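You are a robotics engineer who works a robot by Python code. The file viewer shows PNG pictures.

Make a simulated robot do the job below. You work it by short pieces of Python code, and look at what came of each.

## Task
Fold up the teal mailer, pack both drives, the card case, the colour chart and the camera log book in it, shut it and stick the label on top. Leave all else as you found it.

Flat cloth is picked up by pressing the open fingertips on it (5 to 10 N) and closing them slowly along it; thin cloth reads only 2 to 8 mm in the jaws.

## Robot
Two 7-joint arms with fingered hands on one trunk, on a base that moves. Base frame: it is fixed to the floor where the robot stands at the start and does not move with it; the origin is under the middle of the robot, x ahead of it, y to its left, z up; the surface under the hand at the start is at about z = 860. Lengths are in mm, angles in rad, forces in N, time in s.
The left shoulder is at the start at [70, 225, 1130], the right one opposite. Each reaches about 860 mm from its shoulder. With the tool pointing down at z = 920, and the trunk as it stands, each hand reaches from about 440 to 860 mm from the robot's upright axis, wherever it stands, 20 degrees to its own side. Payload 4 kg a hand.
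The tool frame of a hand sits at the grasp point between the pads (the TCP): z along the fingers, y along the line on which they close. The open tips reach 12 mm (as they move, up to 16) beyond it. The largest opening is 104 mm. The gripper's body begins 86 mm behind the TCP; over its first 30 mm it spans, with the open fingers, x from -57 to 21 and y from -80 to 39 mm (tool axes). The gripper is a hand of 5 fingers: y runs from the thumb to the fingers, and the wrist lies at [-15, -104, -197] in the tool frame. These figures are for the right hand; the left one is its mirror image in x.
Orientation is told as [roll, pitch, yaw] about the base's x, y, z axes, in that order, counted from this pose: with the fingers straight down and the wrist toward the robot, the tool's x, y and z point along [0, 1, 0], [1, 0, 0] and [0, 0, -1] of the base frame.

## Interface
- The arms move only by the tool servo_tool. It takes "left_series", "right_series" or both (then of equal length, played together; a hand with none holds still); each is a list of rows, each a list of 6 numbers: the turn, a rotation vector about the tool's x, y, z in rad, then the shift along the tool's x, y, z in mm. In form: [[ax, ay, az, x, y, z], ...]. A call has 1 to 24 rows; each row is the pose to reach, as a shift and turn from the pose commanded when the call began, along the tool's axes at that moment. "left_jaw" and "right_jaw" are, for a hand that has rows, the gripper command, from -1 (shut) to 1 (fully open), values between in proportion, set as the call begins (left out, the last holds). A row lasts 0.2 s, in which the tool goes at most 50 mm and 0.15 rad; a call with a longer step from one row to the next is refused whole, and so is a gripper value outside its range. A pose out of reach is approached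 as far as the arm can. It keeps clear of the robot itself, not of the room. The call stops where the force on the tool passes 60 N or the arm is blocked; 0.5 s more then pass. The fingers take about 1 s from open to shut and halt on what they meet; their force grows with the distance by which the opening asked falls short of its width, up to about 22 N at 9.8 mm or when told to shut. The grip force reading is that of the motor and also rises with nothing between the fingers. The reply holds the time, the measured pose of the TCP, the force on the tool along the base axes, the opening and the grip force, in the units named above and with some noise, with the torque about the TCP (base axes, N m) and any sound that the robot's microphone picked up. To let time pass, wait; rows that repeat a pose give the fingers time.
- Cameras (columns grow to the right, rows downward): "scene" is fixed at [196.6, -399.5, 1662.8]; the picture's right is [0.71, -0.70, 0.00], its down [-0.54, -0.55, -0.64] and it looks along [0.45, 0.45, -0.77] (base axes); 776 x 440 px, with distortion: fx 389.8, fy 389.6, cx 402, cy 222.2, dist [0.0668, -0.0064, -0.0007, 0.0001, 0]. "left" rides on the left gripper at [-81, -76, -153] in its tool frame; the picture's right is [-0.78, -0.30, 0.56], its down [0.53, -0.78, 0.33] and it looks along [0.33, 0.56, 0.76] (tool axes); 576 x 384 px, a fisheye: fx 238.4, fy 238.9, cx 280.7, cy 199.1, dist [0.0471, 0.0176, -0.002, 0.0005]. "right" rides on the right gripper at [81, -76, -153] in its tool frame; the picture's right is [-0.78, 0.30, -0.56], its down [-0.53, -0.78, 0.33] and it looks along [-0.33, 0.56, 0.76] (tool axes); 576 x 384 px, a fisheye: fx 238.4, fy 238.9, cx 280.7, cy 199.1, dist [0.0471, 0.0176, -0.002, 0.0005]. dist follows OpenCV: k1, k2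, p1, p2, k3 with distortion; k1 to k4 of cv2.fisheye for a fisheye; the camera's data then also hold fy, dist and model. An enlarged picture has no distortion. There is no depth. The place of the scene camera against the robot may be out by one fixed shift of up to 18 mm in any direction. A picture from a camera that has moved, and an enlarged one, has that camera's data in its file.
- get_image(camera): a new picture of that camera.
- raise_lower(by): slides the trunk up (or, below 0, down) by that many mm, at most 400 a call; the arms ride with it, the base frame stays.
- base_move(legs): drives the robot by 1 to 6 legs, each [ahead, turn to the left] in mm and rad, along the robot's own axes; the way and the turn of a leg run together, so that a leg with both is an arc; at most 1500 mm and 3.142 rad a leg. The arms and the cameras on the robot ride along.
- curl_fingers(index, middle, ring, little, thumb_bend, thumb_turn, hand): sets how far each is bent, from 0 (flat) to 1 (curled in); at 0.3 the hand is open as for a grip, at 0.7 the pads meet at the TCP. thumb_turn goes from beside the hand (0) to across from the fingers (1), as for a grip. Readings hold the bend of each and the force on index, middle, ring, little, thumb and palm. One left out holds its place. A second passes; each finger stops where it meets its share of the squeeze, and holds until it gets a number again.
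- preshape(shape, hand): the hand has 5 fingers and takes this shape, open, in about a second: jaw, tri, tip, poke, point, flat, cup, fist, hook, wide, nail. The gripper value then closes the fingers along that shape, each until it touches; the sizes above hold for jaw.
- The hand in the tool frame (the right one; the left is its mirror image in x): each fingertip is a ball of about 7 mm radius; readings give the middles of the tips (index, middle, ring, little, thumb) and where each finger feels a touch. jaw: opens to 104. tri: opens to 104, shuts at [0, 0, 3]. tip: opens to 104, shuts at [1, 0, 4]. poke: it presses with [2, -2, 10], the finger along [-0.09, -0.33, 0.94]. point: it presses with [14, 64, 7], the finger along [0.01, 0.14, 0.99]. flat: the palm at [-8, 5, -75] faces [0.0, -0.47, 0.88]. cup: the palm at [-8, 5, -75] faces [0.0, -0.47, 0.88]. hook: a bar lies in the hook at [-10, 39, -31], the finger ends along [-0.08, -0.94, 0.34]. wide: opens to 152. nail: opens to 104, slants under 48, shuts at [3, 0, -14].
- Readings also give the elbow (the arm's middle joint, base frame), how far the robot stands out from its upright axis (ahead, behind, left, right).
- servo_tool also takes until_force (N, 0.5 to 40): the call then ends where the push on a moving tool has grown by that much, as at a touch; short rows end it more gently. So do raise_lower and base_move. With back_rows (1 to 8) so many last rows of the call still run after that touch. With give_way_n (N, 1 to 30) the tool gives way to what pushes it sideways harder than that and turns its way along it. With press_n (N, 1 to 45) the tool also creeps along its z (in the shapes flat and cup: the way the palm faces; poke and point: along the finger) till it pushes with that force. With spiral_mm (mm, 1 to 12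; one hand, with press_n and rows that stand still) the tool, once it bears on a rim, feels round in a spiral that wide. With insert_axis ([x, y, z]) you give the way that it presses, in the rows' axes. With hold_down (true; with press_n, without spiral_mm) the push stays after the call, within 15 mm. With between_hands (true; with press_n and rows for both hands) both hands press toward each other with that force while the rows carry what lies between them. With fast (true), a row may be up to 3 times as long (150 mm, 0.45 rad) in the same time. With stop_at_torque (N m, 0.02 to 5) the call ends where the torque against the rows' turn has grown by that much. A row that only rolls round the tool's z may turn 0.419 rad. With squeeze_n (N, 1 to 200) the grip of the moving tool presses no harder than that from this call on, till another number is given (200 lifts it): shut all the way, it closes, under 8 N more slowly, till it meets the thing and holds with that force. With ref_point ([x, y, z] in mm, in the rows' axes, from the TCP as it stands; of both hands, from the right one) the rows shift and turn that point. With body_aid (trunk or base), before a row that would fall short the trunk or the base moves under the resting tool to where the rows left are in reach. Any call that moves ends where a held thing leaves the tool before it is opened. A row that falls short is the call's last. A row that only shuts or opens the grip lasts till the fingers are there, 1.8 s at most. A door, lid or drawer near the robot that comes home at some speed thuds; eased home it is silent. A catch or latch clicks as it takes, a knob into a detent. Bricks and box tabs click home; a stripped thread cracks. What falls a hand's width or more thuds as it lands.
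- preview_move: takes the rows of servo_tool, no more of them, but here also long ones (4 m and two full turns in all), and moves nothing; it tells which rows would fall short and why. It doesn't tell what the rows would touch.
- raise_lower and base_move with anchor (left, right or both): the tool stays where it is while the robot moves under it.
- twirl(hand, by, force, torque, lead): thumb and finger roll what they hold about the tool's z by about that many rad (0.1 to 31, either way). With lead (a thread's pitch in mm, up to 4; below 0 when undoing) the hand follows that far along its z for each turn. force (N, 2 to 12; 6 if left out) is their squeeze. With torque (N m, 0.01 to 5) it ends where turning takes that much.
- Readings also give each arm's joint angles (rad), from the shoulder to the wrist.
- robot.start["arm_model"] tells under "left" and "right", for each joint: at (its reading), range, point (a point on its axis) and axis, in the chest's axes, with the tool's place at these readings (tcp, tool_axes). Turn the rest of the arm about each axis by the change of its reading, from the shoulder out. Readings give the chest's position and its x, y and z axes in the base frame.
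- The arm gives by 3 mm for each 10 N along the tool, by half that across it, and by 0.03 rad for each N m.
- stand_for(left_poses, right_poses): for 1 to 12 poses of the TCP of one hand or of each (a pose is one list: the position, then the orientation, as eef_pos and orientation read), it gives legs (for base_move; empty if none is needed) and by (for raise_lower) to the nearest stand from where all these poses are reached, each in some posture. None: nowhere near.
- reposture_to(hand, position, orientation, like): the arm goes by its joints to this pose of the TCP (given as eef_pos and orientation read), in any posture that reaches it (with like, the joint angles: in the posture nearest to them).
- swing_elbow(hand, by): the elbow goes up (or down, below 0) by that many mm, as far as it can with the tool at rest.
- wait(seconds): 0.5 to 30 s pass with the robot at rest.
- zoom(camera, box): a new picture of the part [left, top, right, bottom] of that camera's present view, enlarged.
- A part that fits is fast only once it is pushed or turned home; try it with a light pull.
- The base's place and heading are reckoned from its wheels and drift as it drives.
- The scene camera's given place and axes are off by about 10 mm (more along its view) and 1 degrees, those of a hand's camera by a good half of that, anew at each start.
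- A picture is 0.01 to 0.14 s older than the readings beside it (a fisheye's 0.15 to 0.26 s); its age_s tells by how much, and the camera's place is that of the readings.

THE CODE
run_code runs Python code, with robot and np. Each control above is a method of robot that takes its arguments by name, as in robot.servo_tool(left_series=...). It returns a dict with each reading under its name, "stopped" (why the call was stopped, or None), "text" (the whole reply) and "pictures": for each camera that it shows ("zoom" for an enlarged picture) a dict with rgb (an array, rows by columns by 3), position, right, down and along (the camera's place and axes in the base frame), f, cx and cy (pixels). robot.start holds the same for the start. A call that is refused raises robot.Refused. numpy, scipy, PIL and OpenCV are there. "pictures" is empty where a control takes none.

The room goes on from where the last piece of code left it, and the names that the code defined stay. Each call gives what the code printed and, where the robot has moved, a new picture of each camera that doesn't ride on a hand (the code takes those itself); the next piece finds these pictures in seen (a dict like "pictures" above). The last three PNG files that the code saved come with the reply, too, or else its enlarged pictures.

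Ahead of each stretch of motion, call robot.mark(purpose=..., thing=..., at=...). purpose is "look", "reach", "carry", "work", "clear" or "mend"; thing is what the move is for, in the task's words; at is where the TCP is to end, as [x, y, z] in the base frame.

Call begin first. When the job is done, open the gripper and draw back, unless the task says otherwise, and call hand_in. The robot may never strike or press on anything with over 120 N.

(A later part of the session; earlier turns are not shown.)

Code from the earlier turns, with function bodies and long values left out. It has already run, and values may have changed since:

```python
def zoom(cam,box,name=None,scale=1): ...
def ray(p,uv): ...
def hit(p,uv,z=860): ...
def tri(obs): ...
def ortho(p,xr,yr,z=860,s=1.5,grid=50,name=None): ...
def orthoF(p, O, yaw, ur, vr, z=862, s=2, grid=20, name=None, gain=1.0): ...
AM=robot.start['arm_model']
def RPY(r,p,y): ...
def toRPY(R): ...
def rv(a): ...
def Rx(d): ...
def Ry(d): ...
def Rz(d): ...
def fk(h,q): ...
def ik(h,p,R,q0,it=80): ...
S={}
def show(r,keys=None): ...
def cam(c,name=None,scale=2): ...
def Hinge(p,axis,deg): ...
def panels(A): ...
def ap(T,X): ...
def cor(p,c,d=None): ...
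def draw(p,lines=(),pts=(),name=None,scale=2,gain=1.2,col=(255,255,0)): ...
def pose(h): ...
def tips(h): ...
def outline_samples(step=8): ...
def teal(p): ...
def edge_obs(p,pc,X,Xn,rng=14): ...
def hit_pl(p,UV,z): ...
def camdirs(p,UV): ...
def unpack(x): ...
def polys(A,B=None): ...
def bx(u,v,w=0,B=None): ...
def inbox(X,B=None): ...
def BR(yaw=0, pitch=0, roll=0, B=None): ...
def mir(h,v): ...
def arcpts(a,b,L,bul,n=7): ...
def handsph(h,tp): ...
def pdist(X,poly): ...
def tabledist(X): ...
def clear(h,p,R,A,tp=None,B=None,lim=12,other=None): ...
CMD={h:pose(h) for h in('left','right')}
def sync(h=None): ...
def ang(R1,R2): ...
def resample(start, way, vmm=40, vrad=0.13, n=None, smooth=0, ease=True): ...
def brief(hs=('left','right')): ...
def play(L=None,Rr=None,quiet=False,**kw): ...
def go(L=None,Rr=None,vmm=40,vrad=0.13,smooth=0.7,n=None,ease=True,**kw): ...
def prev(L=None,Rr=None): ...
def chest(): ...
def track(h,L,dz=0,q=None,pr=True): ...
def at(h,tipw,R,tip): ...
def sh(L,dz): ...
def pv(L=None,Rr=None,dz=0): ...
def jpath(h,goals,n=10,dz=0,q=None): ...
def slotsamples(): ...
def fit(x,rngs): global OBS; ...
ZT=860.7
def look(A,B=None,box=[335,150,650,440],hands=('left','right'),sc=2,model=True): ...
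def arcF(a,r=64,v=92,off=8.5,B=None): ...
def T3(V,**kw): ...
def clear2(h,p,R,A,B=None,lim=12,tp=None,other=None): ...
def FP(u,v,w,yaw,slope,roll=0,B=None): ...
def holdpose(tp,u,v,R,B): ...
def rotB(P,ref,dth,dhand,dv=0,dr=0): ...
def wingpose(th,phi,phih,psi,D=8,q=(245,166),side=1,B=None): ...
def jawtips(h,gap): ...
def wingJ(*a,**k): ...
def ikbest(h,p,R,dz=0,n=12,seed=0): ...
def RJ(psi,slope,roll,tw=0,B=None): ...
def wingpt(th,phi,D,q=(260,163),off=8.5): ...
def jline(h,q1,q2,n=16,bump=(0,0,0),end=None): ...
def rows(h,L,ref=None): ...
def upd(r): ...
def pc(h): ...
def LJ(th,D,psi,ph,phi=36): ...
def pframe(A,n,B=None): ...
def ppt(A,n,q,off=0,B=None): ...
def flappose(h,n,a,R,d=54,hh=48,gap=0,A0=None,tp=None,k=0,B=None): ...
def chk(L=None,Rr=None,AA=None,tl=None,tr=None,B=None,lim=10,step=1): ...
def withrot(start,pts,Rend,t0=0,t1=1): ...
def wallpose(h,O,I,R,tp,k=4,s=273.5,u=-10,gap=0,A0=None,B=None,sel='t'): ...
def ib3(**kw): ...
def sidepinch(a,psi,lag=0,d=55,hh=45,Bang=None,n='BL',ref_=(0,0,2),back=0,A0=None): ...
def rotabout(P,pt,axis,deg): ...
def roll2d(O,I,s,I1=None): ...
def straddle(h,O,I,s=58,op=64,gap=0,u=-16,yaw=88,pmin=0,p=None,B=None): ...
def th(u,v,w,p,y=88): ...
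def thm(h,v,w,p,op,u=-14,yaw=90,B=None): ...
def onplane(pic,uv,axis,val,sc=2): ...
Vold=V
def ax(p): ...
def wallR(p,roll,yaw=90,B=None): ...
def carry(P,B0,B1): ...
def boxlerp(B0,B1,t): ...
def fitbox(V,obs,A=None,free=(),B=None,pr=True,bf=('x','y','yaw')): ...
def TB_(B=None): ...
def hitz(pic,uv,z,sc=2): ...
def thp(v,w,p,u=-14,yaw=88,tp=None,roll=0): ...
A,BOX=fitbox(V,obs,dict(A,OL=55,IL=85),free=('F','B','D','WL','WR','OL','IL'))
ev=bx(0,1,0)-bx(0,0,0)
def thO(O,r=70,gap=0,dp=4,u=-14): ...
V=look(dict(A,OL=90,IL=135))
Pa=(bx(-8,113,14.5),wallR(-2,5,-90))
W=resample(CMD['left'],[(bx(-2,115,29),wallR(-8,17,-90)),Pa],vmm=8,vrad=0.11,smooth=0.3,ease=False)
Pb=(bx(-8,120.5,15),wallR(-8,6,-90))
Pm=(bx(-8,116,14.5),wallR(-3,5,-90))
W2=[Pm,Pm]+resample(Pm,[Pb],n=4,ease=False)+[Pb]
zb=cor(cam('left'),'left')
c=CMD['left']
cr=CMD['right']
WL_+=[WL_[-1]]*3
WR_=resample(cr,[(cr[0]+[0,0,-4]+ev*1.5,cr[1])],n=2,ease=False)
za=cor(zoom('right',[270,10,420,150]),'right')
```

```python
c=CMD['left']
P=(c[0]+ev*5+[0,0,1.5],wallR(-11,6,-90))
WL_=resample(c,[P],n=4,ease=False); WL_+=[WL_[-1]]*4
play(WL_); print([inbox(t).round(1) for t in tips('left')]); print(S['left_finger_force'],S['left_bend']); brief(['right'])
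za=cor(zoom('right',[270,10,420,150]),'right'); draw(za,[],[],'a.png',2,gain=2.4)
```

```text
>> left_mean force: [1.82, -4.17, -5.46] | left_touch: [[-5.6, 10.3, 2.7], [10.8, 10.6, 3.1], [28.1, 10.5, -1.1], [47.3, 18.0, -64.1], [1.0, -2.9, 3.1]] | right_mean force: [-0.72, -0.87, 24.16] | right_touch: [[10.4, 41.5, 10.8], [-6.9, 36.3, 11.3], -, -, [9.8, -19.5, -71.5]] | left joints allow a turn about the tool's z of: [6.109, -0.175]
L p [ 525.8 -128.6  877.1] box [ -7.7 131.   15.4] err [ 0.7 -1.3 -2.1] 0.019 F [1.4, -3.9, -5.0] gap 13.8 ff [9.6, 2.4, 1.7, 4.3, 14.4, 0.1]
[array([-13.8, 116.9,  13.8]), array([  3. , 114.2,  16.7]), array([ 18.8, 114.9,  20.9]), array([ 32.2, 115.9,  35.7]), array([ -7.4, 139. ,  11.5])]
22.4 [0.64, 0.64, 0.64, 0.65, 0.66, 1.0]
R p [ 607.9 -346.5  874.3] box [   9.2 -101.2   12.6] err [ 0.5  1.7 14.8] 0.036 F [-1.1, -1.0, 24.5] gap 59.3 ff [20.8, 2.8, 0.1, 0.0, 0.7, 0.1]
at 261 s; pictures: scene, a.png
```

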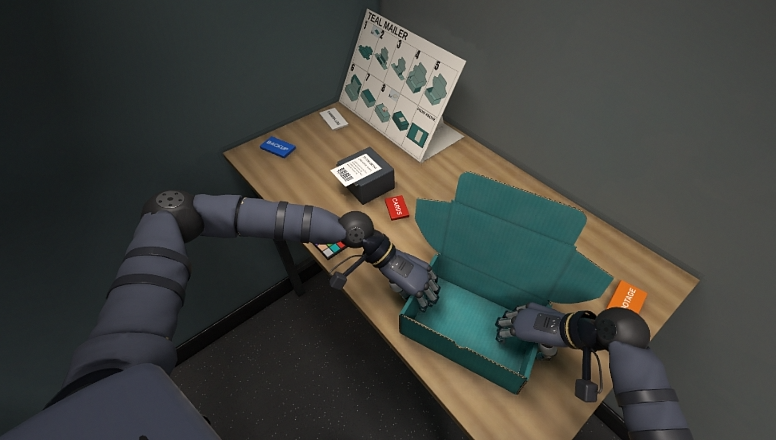

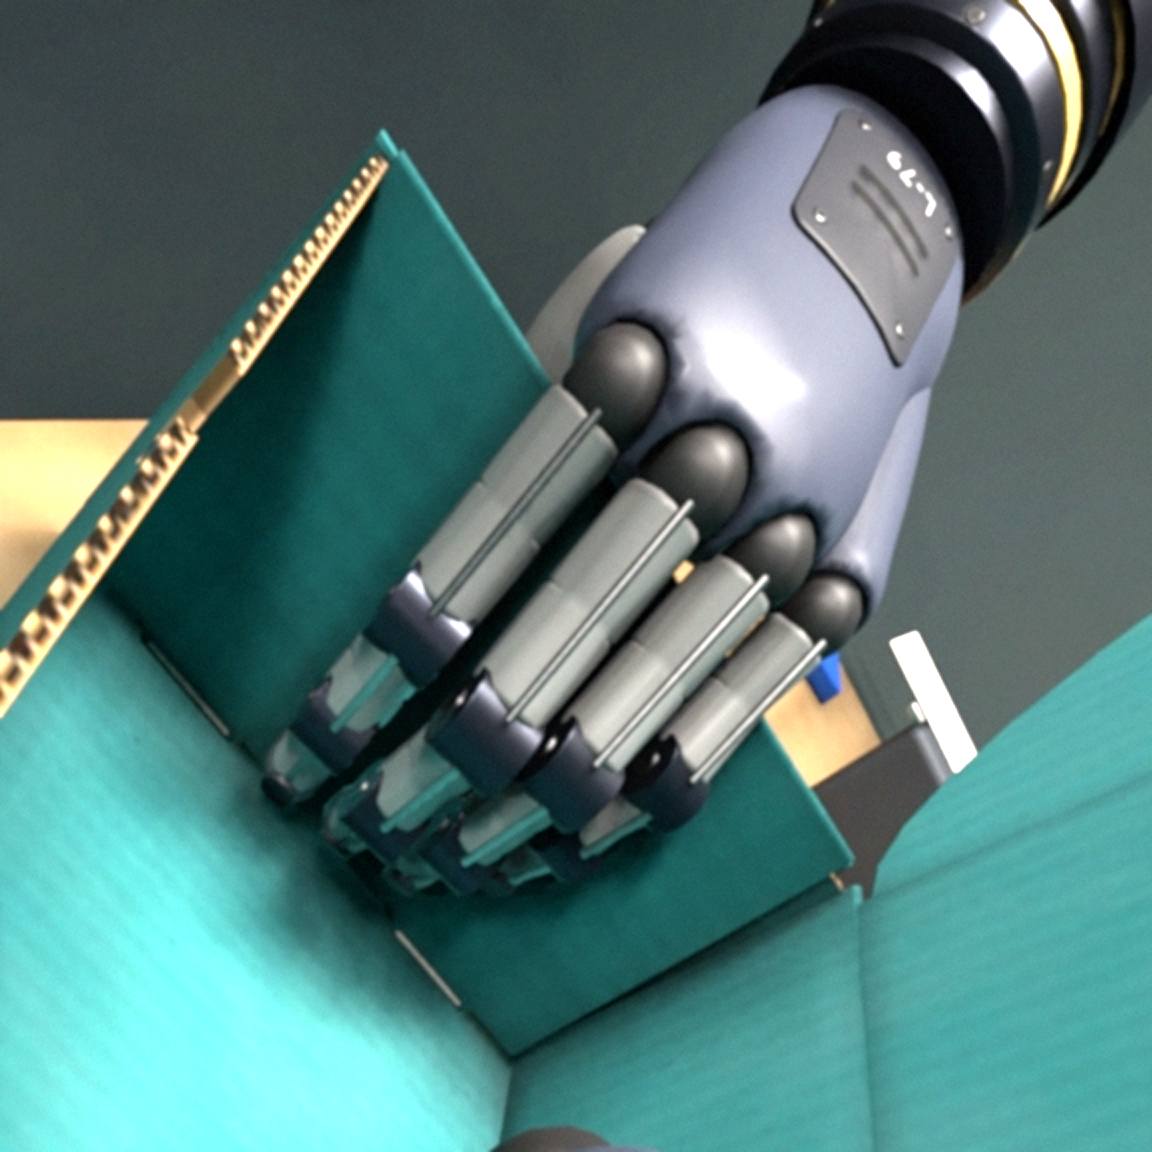

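```python
c=CMD['left']
P=(c[0]+ev*3+[0,0,0],wallR(-9,11,-90))
WL_=resample(c,[P],n=3,ease=False); WL_+=[WL_[-1]]*4
play(WL_); print([inbox(t).round(1) for t in tips('left')]); print(S['left_finger_force'],S['left_bend']); brief(['right'])
za=cor(zoom('right',[270,10,420,150]),'right'); draw(za,[],[],'a.png',2,gain=2.4)
```

```text
>> left_mean force: [1.34, -3.33, -5.56] | left_touch: [[-7.2, 8.9, 2.2], [9.7, 8.7, 1.7], [28.4, 8.6, -0.7], [43.1, 12.0, -13.3], [-0.2, -1.7, 3.1]] | right_mean force: [-1.6, -1.27, 23.87] | right_touch: [[10.3, 41.9, 10.5], [-7.1, 36.4, 11.6], -, -, [9.8, -20.2, -72.7]] | left joints allow a turn about the tool's z of: [6.109, -0.175]
L p [ 523.5 -125.8  877.2] box [ -9.1 134.4  15.5] err [-0.8 -1.4 -2. ] 0.013 F [1.6, -3.6, -4.9] gap 10.4 ff [9.7, 2.3, 1.4, 4.2, 14.5, 0.9]
[array([-15.9, 120.9,  12.6]), array([  1.9, 119. ,  17.2]), array([ 17.8, 119.6,  24.1]), array([ 29.9, 121.6,  38.5]), array([ -9.5, 139.8,  12.1])]
22.6 [0.66, 0.65, 0.65, 0.66, 0.73, 1.0]
R p [ 606.9 -344.7  873.1] box [  8.8 -99.2  11.4] err [-0.5  3.5 13.6] 0.036 F [-0.5, -0.9, 23.5] gap 59.0 ff [20.9, 2.7, 0.0, 0.1, 0.6, 0.1]
at 262 s; pictures: scene, a.png
```

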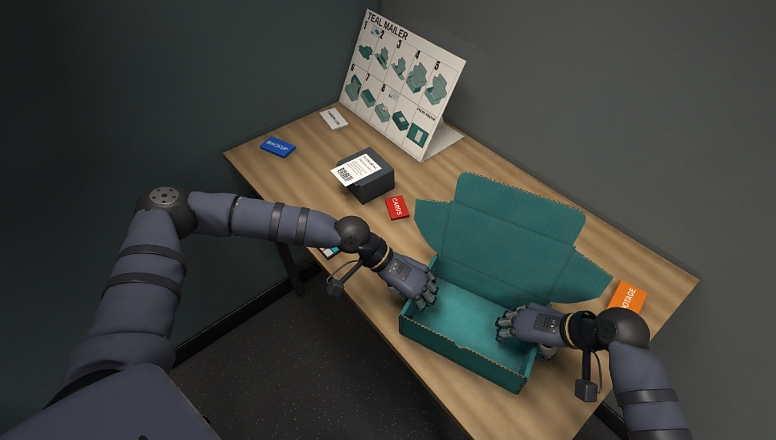

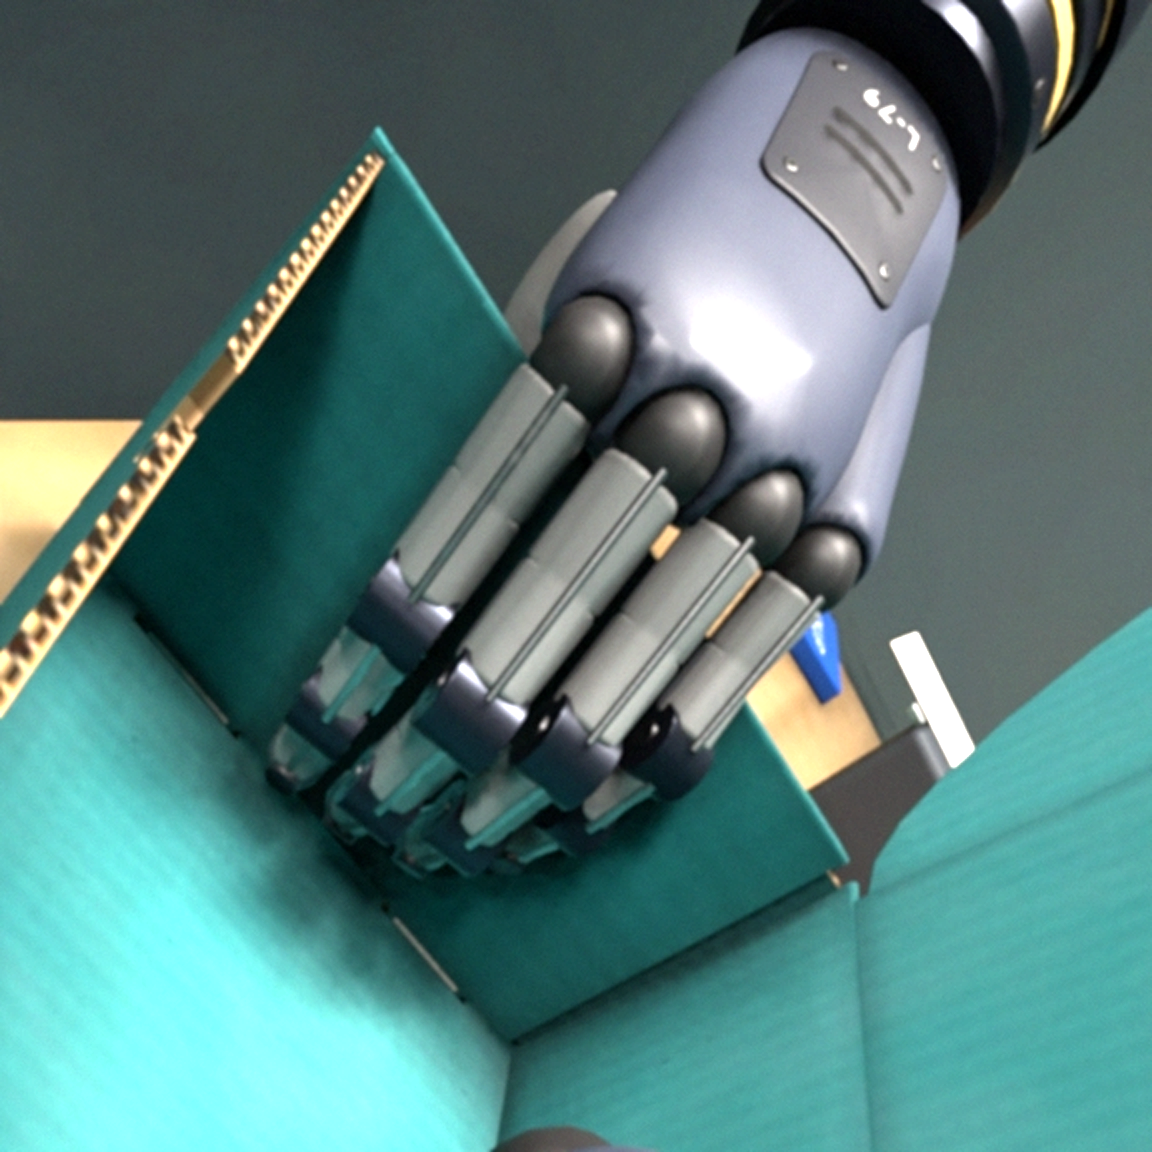

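```python
c=CMD['left']
P1=(bx(2,129,17),wallR(-5,24,-90)); P2=(bx(8,127,6),wallR(-4,30,-90))
W=resample(c,[P1],vmm=5,vrad=0.07,ease=False)+resample(P1,[P2],n=4,ease=False)+[P2]; print(len(W))
robot.mark(purpose='work',thing='mailer: seat the left tabs',at=bx(8,127,16).round().tolist())
play(W,left_jaw=-1,squeeze_n=12); print([inbox(t).round(1) for t in tips('left')]); brief(['right'])
za=cor(zoom('right',[270,10,420,150]),'right'); draw(za,[],[],'a.png',2,gain=2.4)
zb=cor(cam('left'),'left'); draw(zb,[],[],'b.png',2,gain=1.6)
```

```text
9
  >> left_touch: [[-5.6, 4.0, 2.4], -, -, -, [-1.0, -5.9, 3.5]] | right_touch: [[7.2, 40.4, 11.1], [-6.7, 35.7, 12.4], -, -, [9.2, -20.6, -71.8]] | left joints allow a turn about the tool's z of: [4.712, 0.0] | heard: click, click
L p [ 539.6 -127.2  878.1] box [  5.9 128.5  16.4] err [-2.4  0.8 10.4] 0.02 F [-6.2, 8.0, 17.7] gap 8.8 ff [2.8, 0.1, 0.0, 0.1, 14.5, 15.3]
[array([  2.7, 118.8,  11.9]), array([ 15.1, 116.1,  20.5]), array([ 28.5, 115.5,  31.6]), array([ 36.6, 115.5,  48.1]), array([  5.4, 138.8,  11.1])]
R p [ 606.6 -344.5  873. ] box [  8.5 -98.9  11.3] err [-0.8  3.7 13.5] 0.032 F [4.0, -0.2, 21.8] gap 58.9 ff [20.3, 0.9, 0.0, 0.0, 1.2, 0.0]
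at 264 s; pictures: scene, a.png, b.png
```

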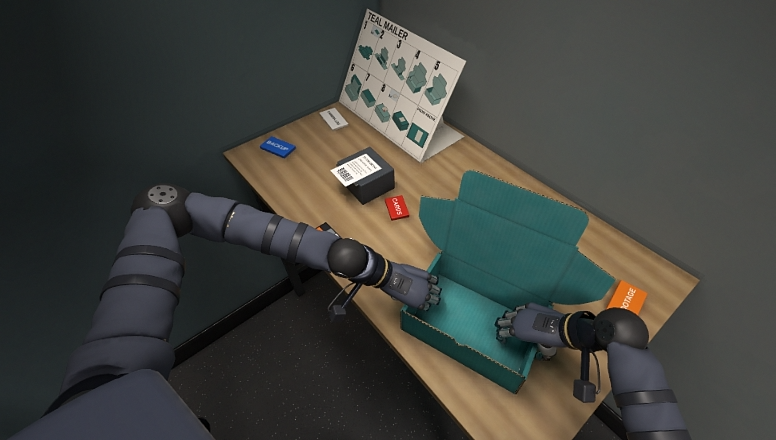

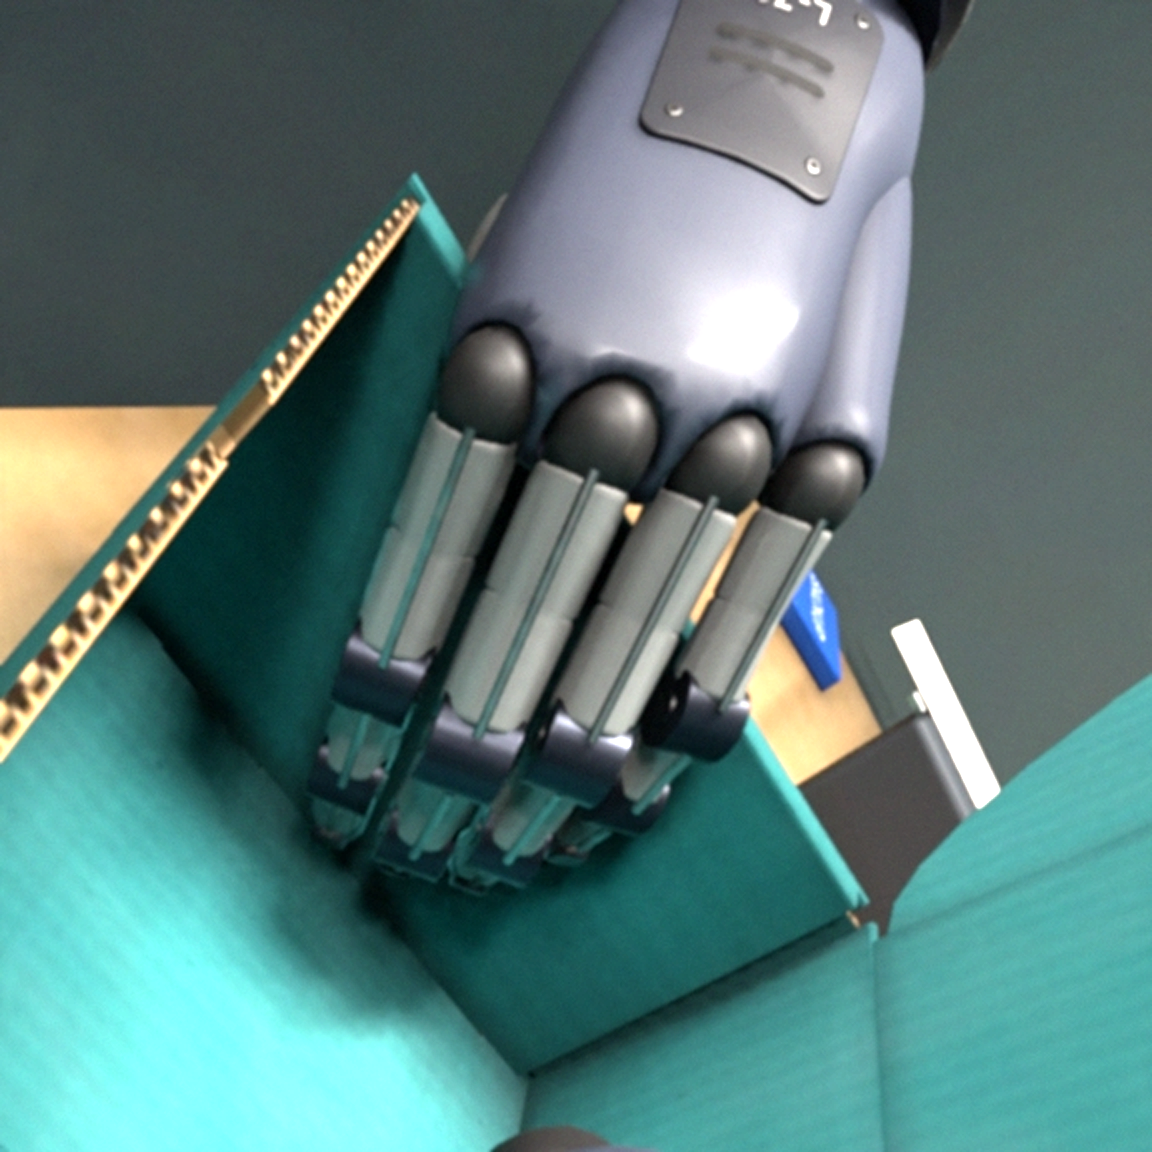

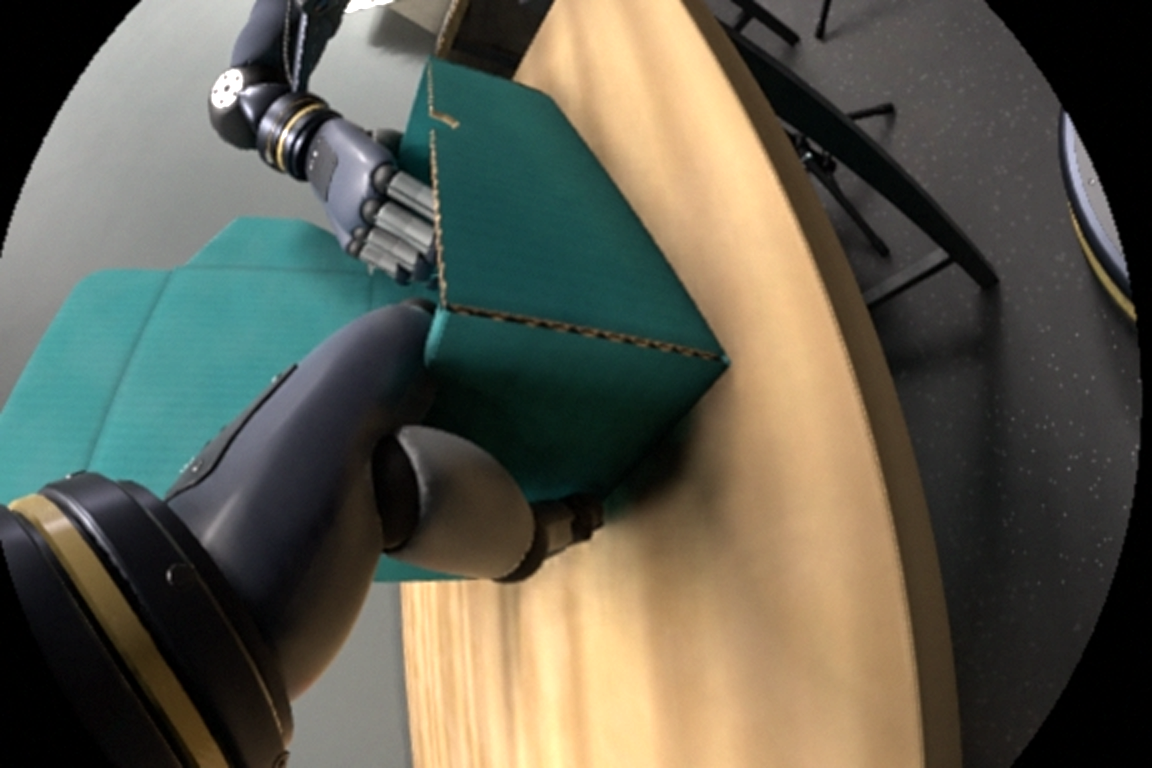

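```python
A.update(OL=90,IL=180,FL=90,BL=90,FR=90,BR=90)
Z={}
Z['a']=cor(zoom('scene',[250,95,360,165]),'scene'); draw(Z['a'],[],[],'a.png',2,gain=1.5)
Z['b']=cor(zoom('scene',[300,140,430,230]),'scene'); draw(Z['b'],[],[],'b.png',2,gain=1.5)
Z['c']=cor(zoom('scene',[580,270,680,340]),'scene'); draw(Z['c'],[],[],'c.png',2,gain=1.5)
```

```text
at 264 s; pictures: a.png, b.png, c.png
```

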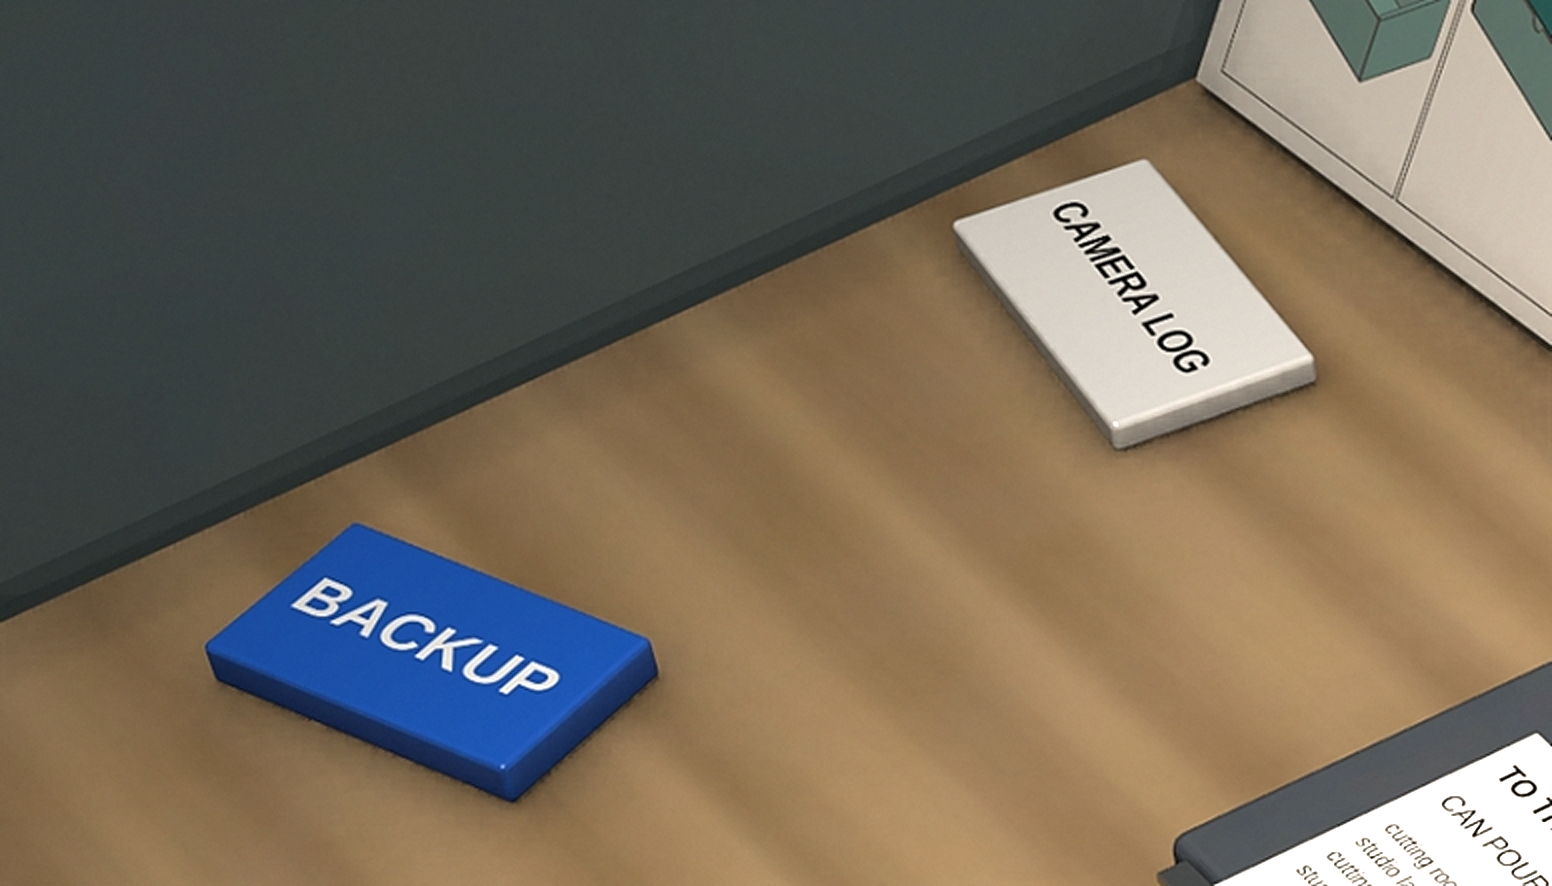

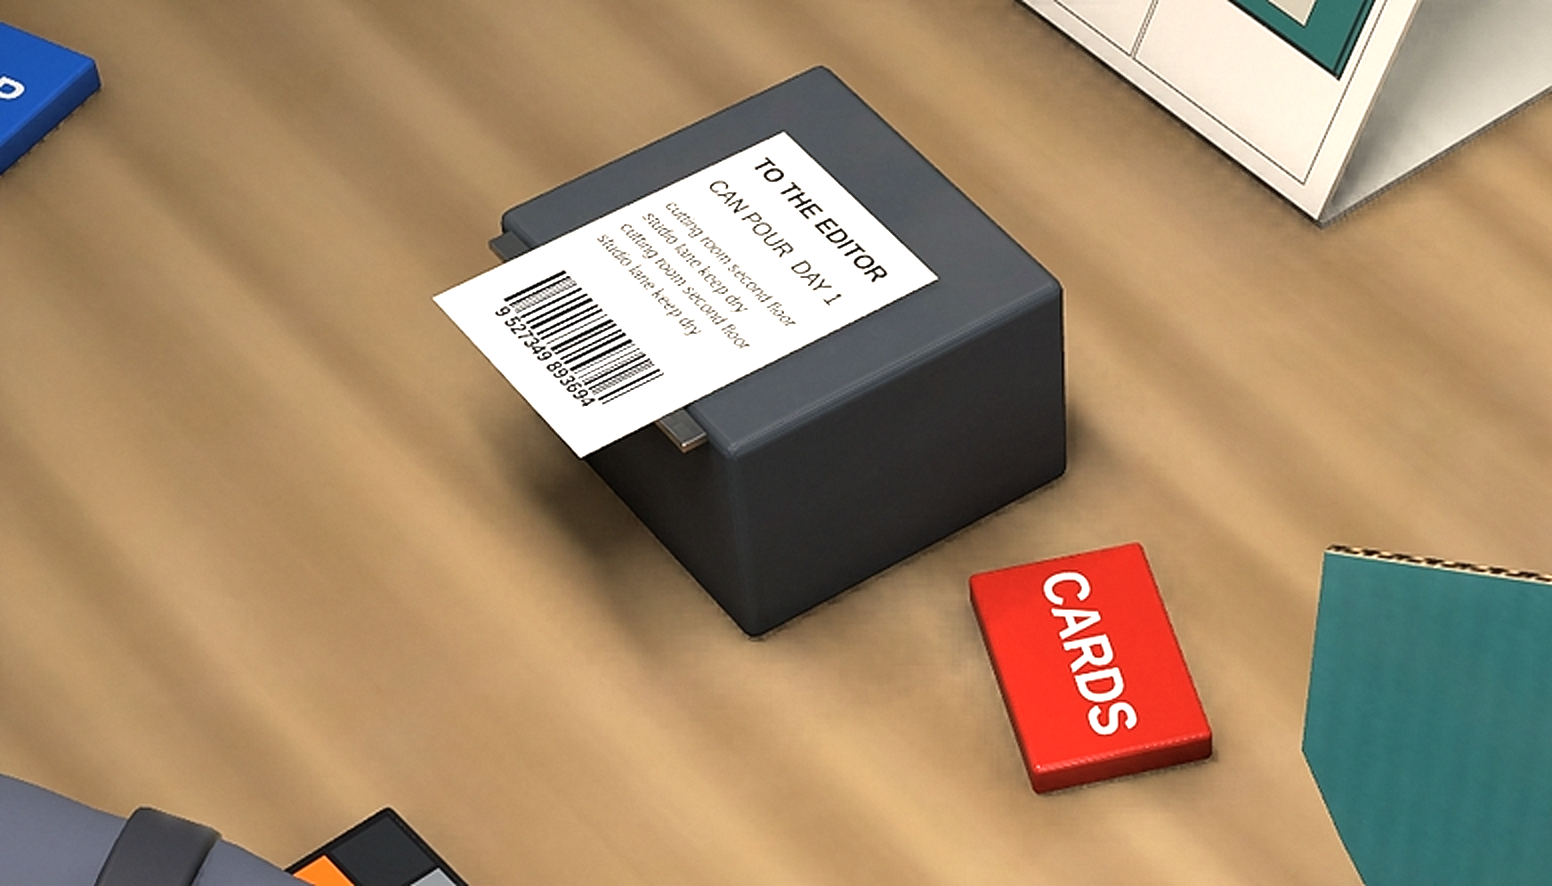

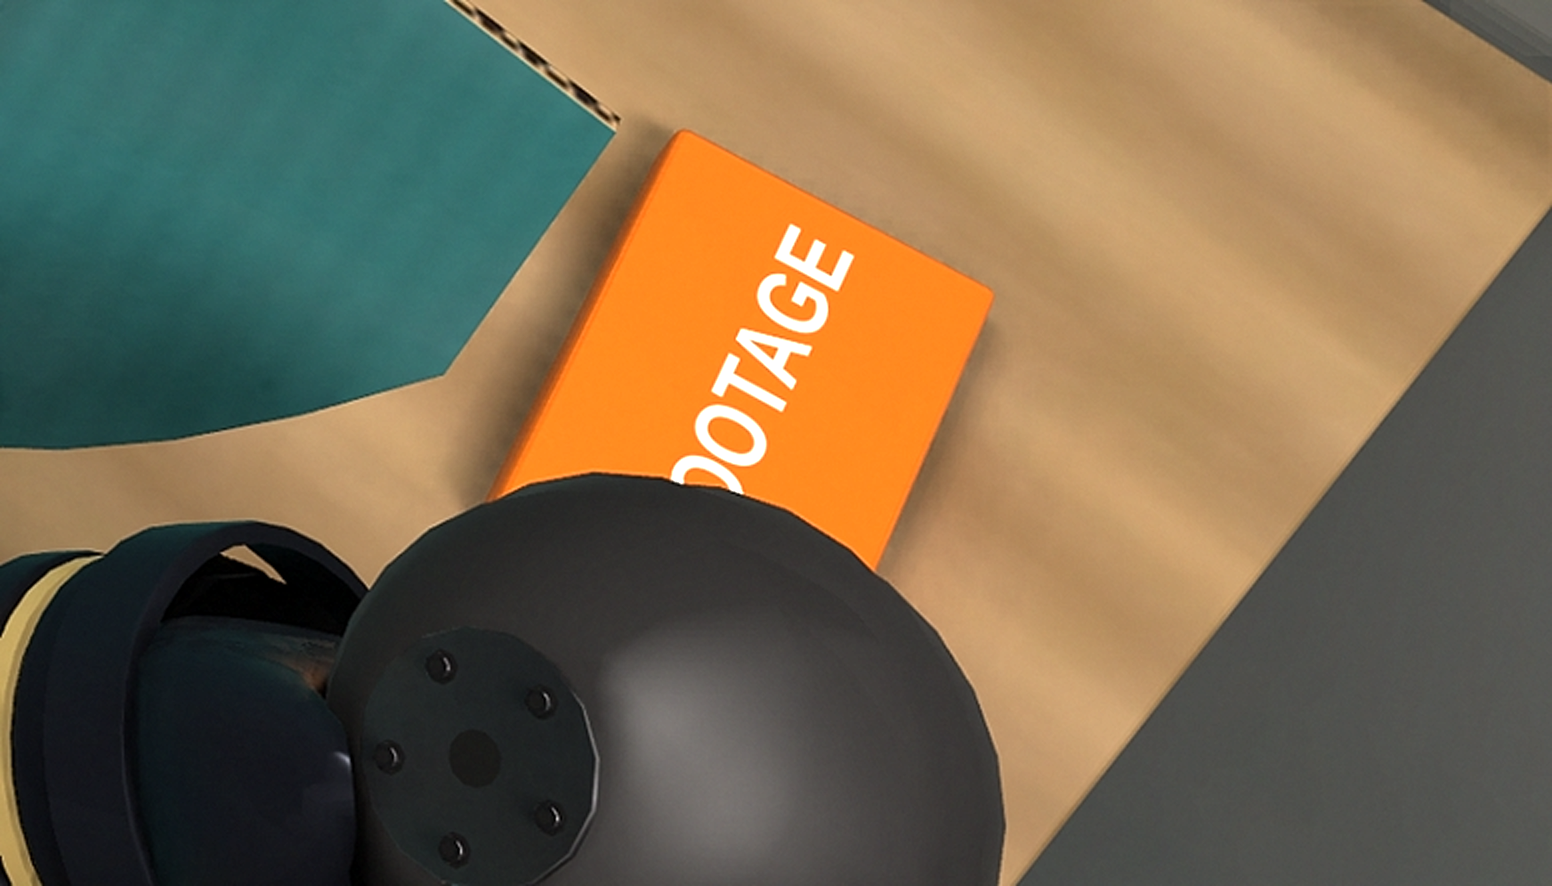

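```python
def height(pic,top,bot,z0=None):
    z0=ZT if z0 is None else z0
    X=hitz(pic,bot,z0); o=np.array(pic['position']); d=ray(pic,np.array(top)/2-0.25)
    t=(X[:2]-o[:2])@d[:2]/(d[:2]@d[:2]); return (o+d*t)[2]-z0
def rect(pic,uvs,z):
    P=np.array([hitz(pic,uv,z) for uv in uvs]); c=P.mean(0)
    e1=(P[1]-P[0]+P[2]-P[3])/2; e2=(P[3]-P[0]+P[2]-P[1])/2
    if np.linalg.norm(e1)<np.linalg.norm(e2): e1,e2=e2,e1
    a1=np.degrees(np.arctan2(e1[1],e1[0])); a2=np.degrees(np.arctan2(e2[1],e2[0]))+90
    a2=a1+((a2-a1+90)%180-90); a=(a1*2+a2)/3
    return dict(c=c.round(1),L=round(np.linalg.norm(e1),1),W=round(np.linalg.norm(e2),1),ax=round(a%180,1),skew=round(a2-a1,1))
IT={}
h=height(Z['a'],(505,770),(514,802)); print(h); IT['backup']=rect(Z['a'],[(204,646),(355,521),(651,638),(505,770)],ZT+h); IT['backup']['h']=h
h=height(Z['a'],(1113,428),(1119,450)); print(h); IT['log']=rect(Z['a'],[(952,221),(1147,157),(1314,358),(1113,428)],ZT+h); IT['log']['h']=h
h=height(Z['b'],(1032,770),(1038,794)); print(h); IT['cards']=rect(Z['b'],[(969,574),(1141,542),(1212,735),(1032,770)],ZT+h); IT['cards']['h']=h
hp=height(Z['b'],(733,455),(752,638)); print(hp); IT['printer']=rect(Z['b'],[(499,215),(822,64),(1063,287),(733,455)],ZT+hp)
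IT['label']=rect(Z['b'],[(432,298),(785,131),(938,278),(581,459)],ZT+hp+1)
for uv in [(683,127),(995,292),(876,570),(497,495)]: print(hitz(Z['c'],uv,ZT+17).round(1))
for uv in [(1196,80),(1550,345)]: print('card',hitz(Z['a'],uv,ZT).round(1))
for uv in [(1322,224),(1020,5)]: print('card',hitz(Z['b'],uv,ZT).round(1))
for uv in [(0,622),(1190,80)]: print('table left edge',hitz(Z['a'],uv,ZT).round(1))
for k,v in IT.items(): print(k,v)
print(Vold.keys(), rect(Vold['scene'],[(1170,399),(1246,436),(1204,529),(1124,487)],ZT+17))
print(rect(V['scene'],[(207,262),(268,223),(340,294),(277,334)],ZT+8))
```

```text
9.811663447234082
6.905810848708711
9.798762583105827
70.16793777574787
[ 893.5 -409.7  877.7]
[ 899.8 -463.4  877.7]
[ 833.2 -472.   877.7]
[ 801.3 -420.6  877.7]
card [911.6 616.7 860.7]
card [899.3 454.7 860.7]
card [880.2 191.5 860.7]
card [888.7 333.2 860.7]
table left edge [551.  638.7 860.7]
table left edge [910.4 617.9 860.7]
backup {'c': array([616.4, 545.4, 870.5]), 'L': np.float64(93.9), 'W': np.float64(55.6), 'ax': np.float64(106.3), 'skew': np.float64(1.3), 'h': np.float64(9.811663447234082)}
log {'c': array([831.3, 543.6, 867.6]), 'L': np.float64(105.4), 'W': np.float64(57.2), 'ax': np.float64(75.9), 'skew': np.float64(1.2), 'h': np.float64(6.905810848708711)}
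cards {'c': array([699.1, 108.5, 870.5]), 'L': np.float64(74.0), 'W': np.float64(49.2), 'ax': np.float64(59.7), 'skew': np.float64(-0.1), 'h': np.float64(9.798762583105827)}
printer {'c': array([705.6, 235.8, 930.9]), 'L': np.float64(118.6), 'W': np.float64(108.0), 'ax': np.float64(82.1), 'skew': np.float64(0.7)}
label {'c': array([676.8, 241.1, 931.9]), 'L': np.float64(115.1), 'W': np.float64(77.0), 'ax': np.float64(172.3), 'skew': np.float64(-1.1)}
dict_keys(['scene', 'left', 'right']) {'c': array([ 850.6, -441. ,  877.7]), 'L': np.float64(92.1), 'W': np.float64(53.8), 'ax': np.float64(7.5), 'skew': np.float64(3.1)}
{'c': array([497.9, 152.4, 868.7]), 'L': np.float64(98.1), 'W': np.float64(60.2), 'ax': np.float64(87.2), 'skew': np.float64(-0.4)}
at 264 s; pictures: none, as the robot has not moved
```

```python
IT['footage']=dict(c=np.array([852,-441,874.]),L=93,W=55,ax=7.3,h=13); IT['chart']=dict(c=np.array([497.9,152.4,868.7]),L=98,W=60.2,ax=87.2,h=8)
V=look(A,model=False)
print(AM['left']['range'],AM['right']['range'])
```

```text
[[-1.15192, 2.96706], [-0.40143, 2.56563], [-2.56563, 2.56563], [0.03491, 2.51327], [-2.86234, 2.86234], [-2.00713, 2.00713], [-3.00197, 3.00197]] [[-1.15192, 2.96706], [-0.40143, 2.56563], [-2.56563, 2.56563], [0.03491, 2.51327], [-2.86234, 2.86234], [-2.00713, 2.00713], [-3.00197, 3.00197]]
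at 264 s; pictures: a.png, b.png, c.png
```

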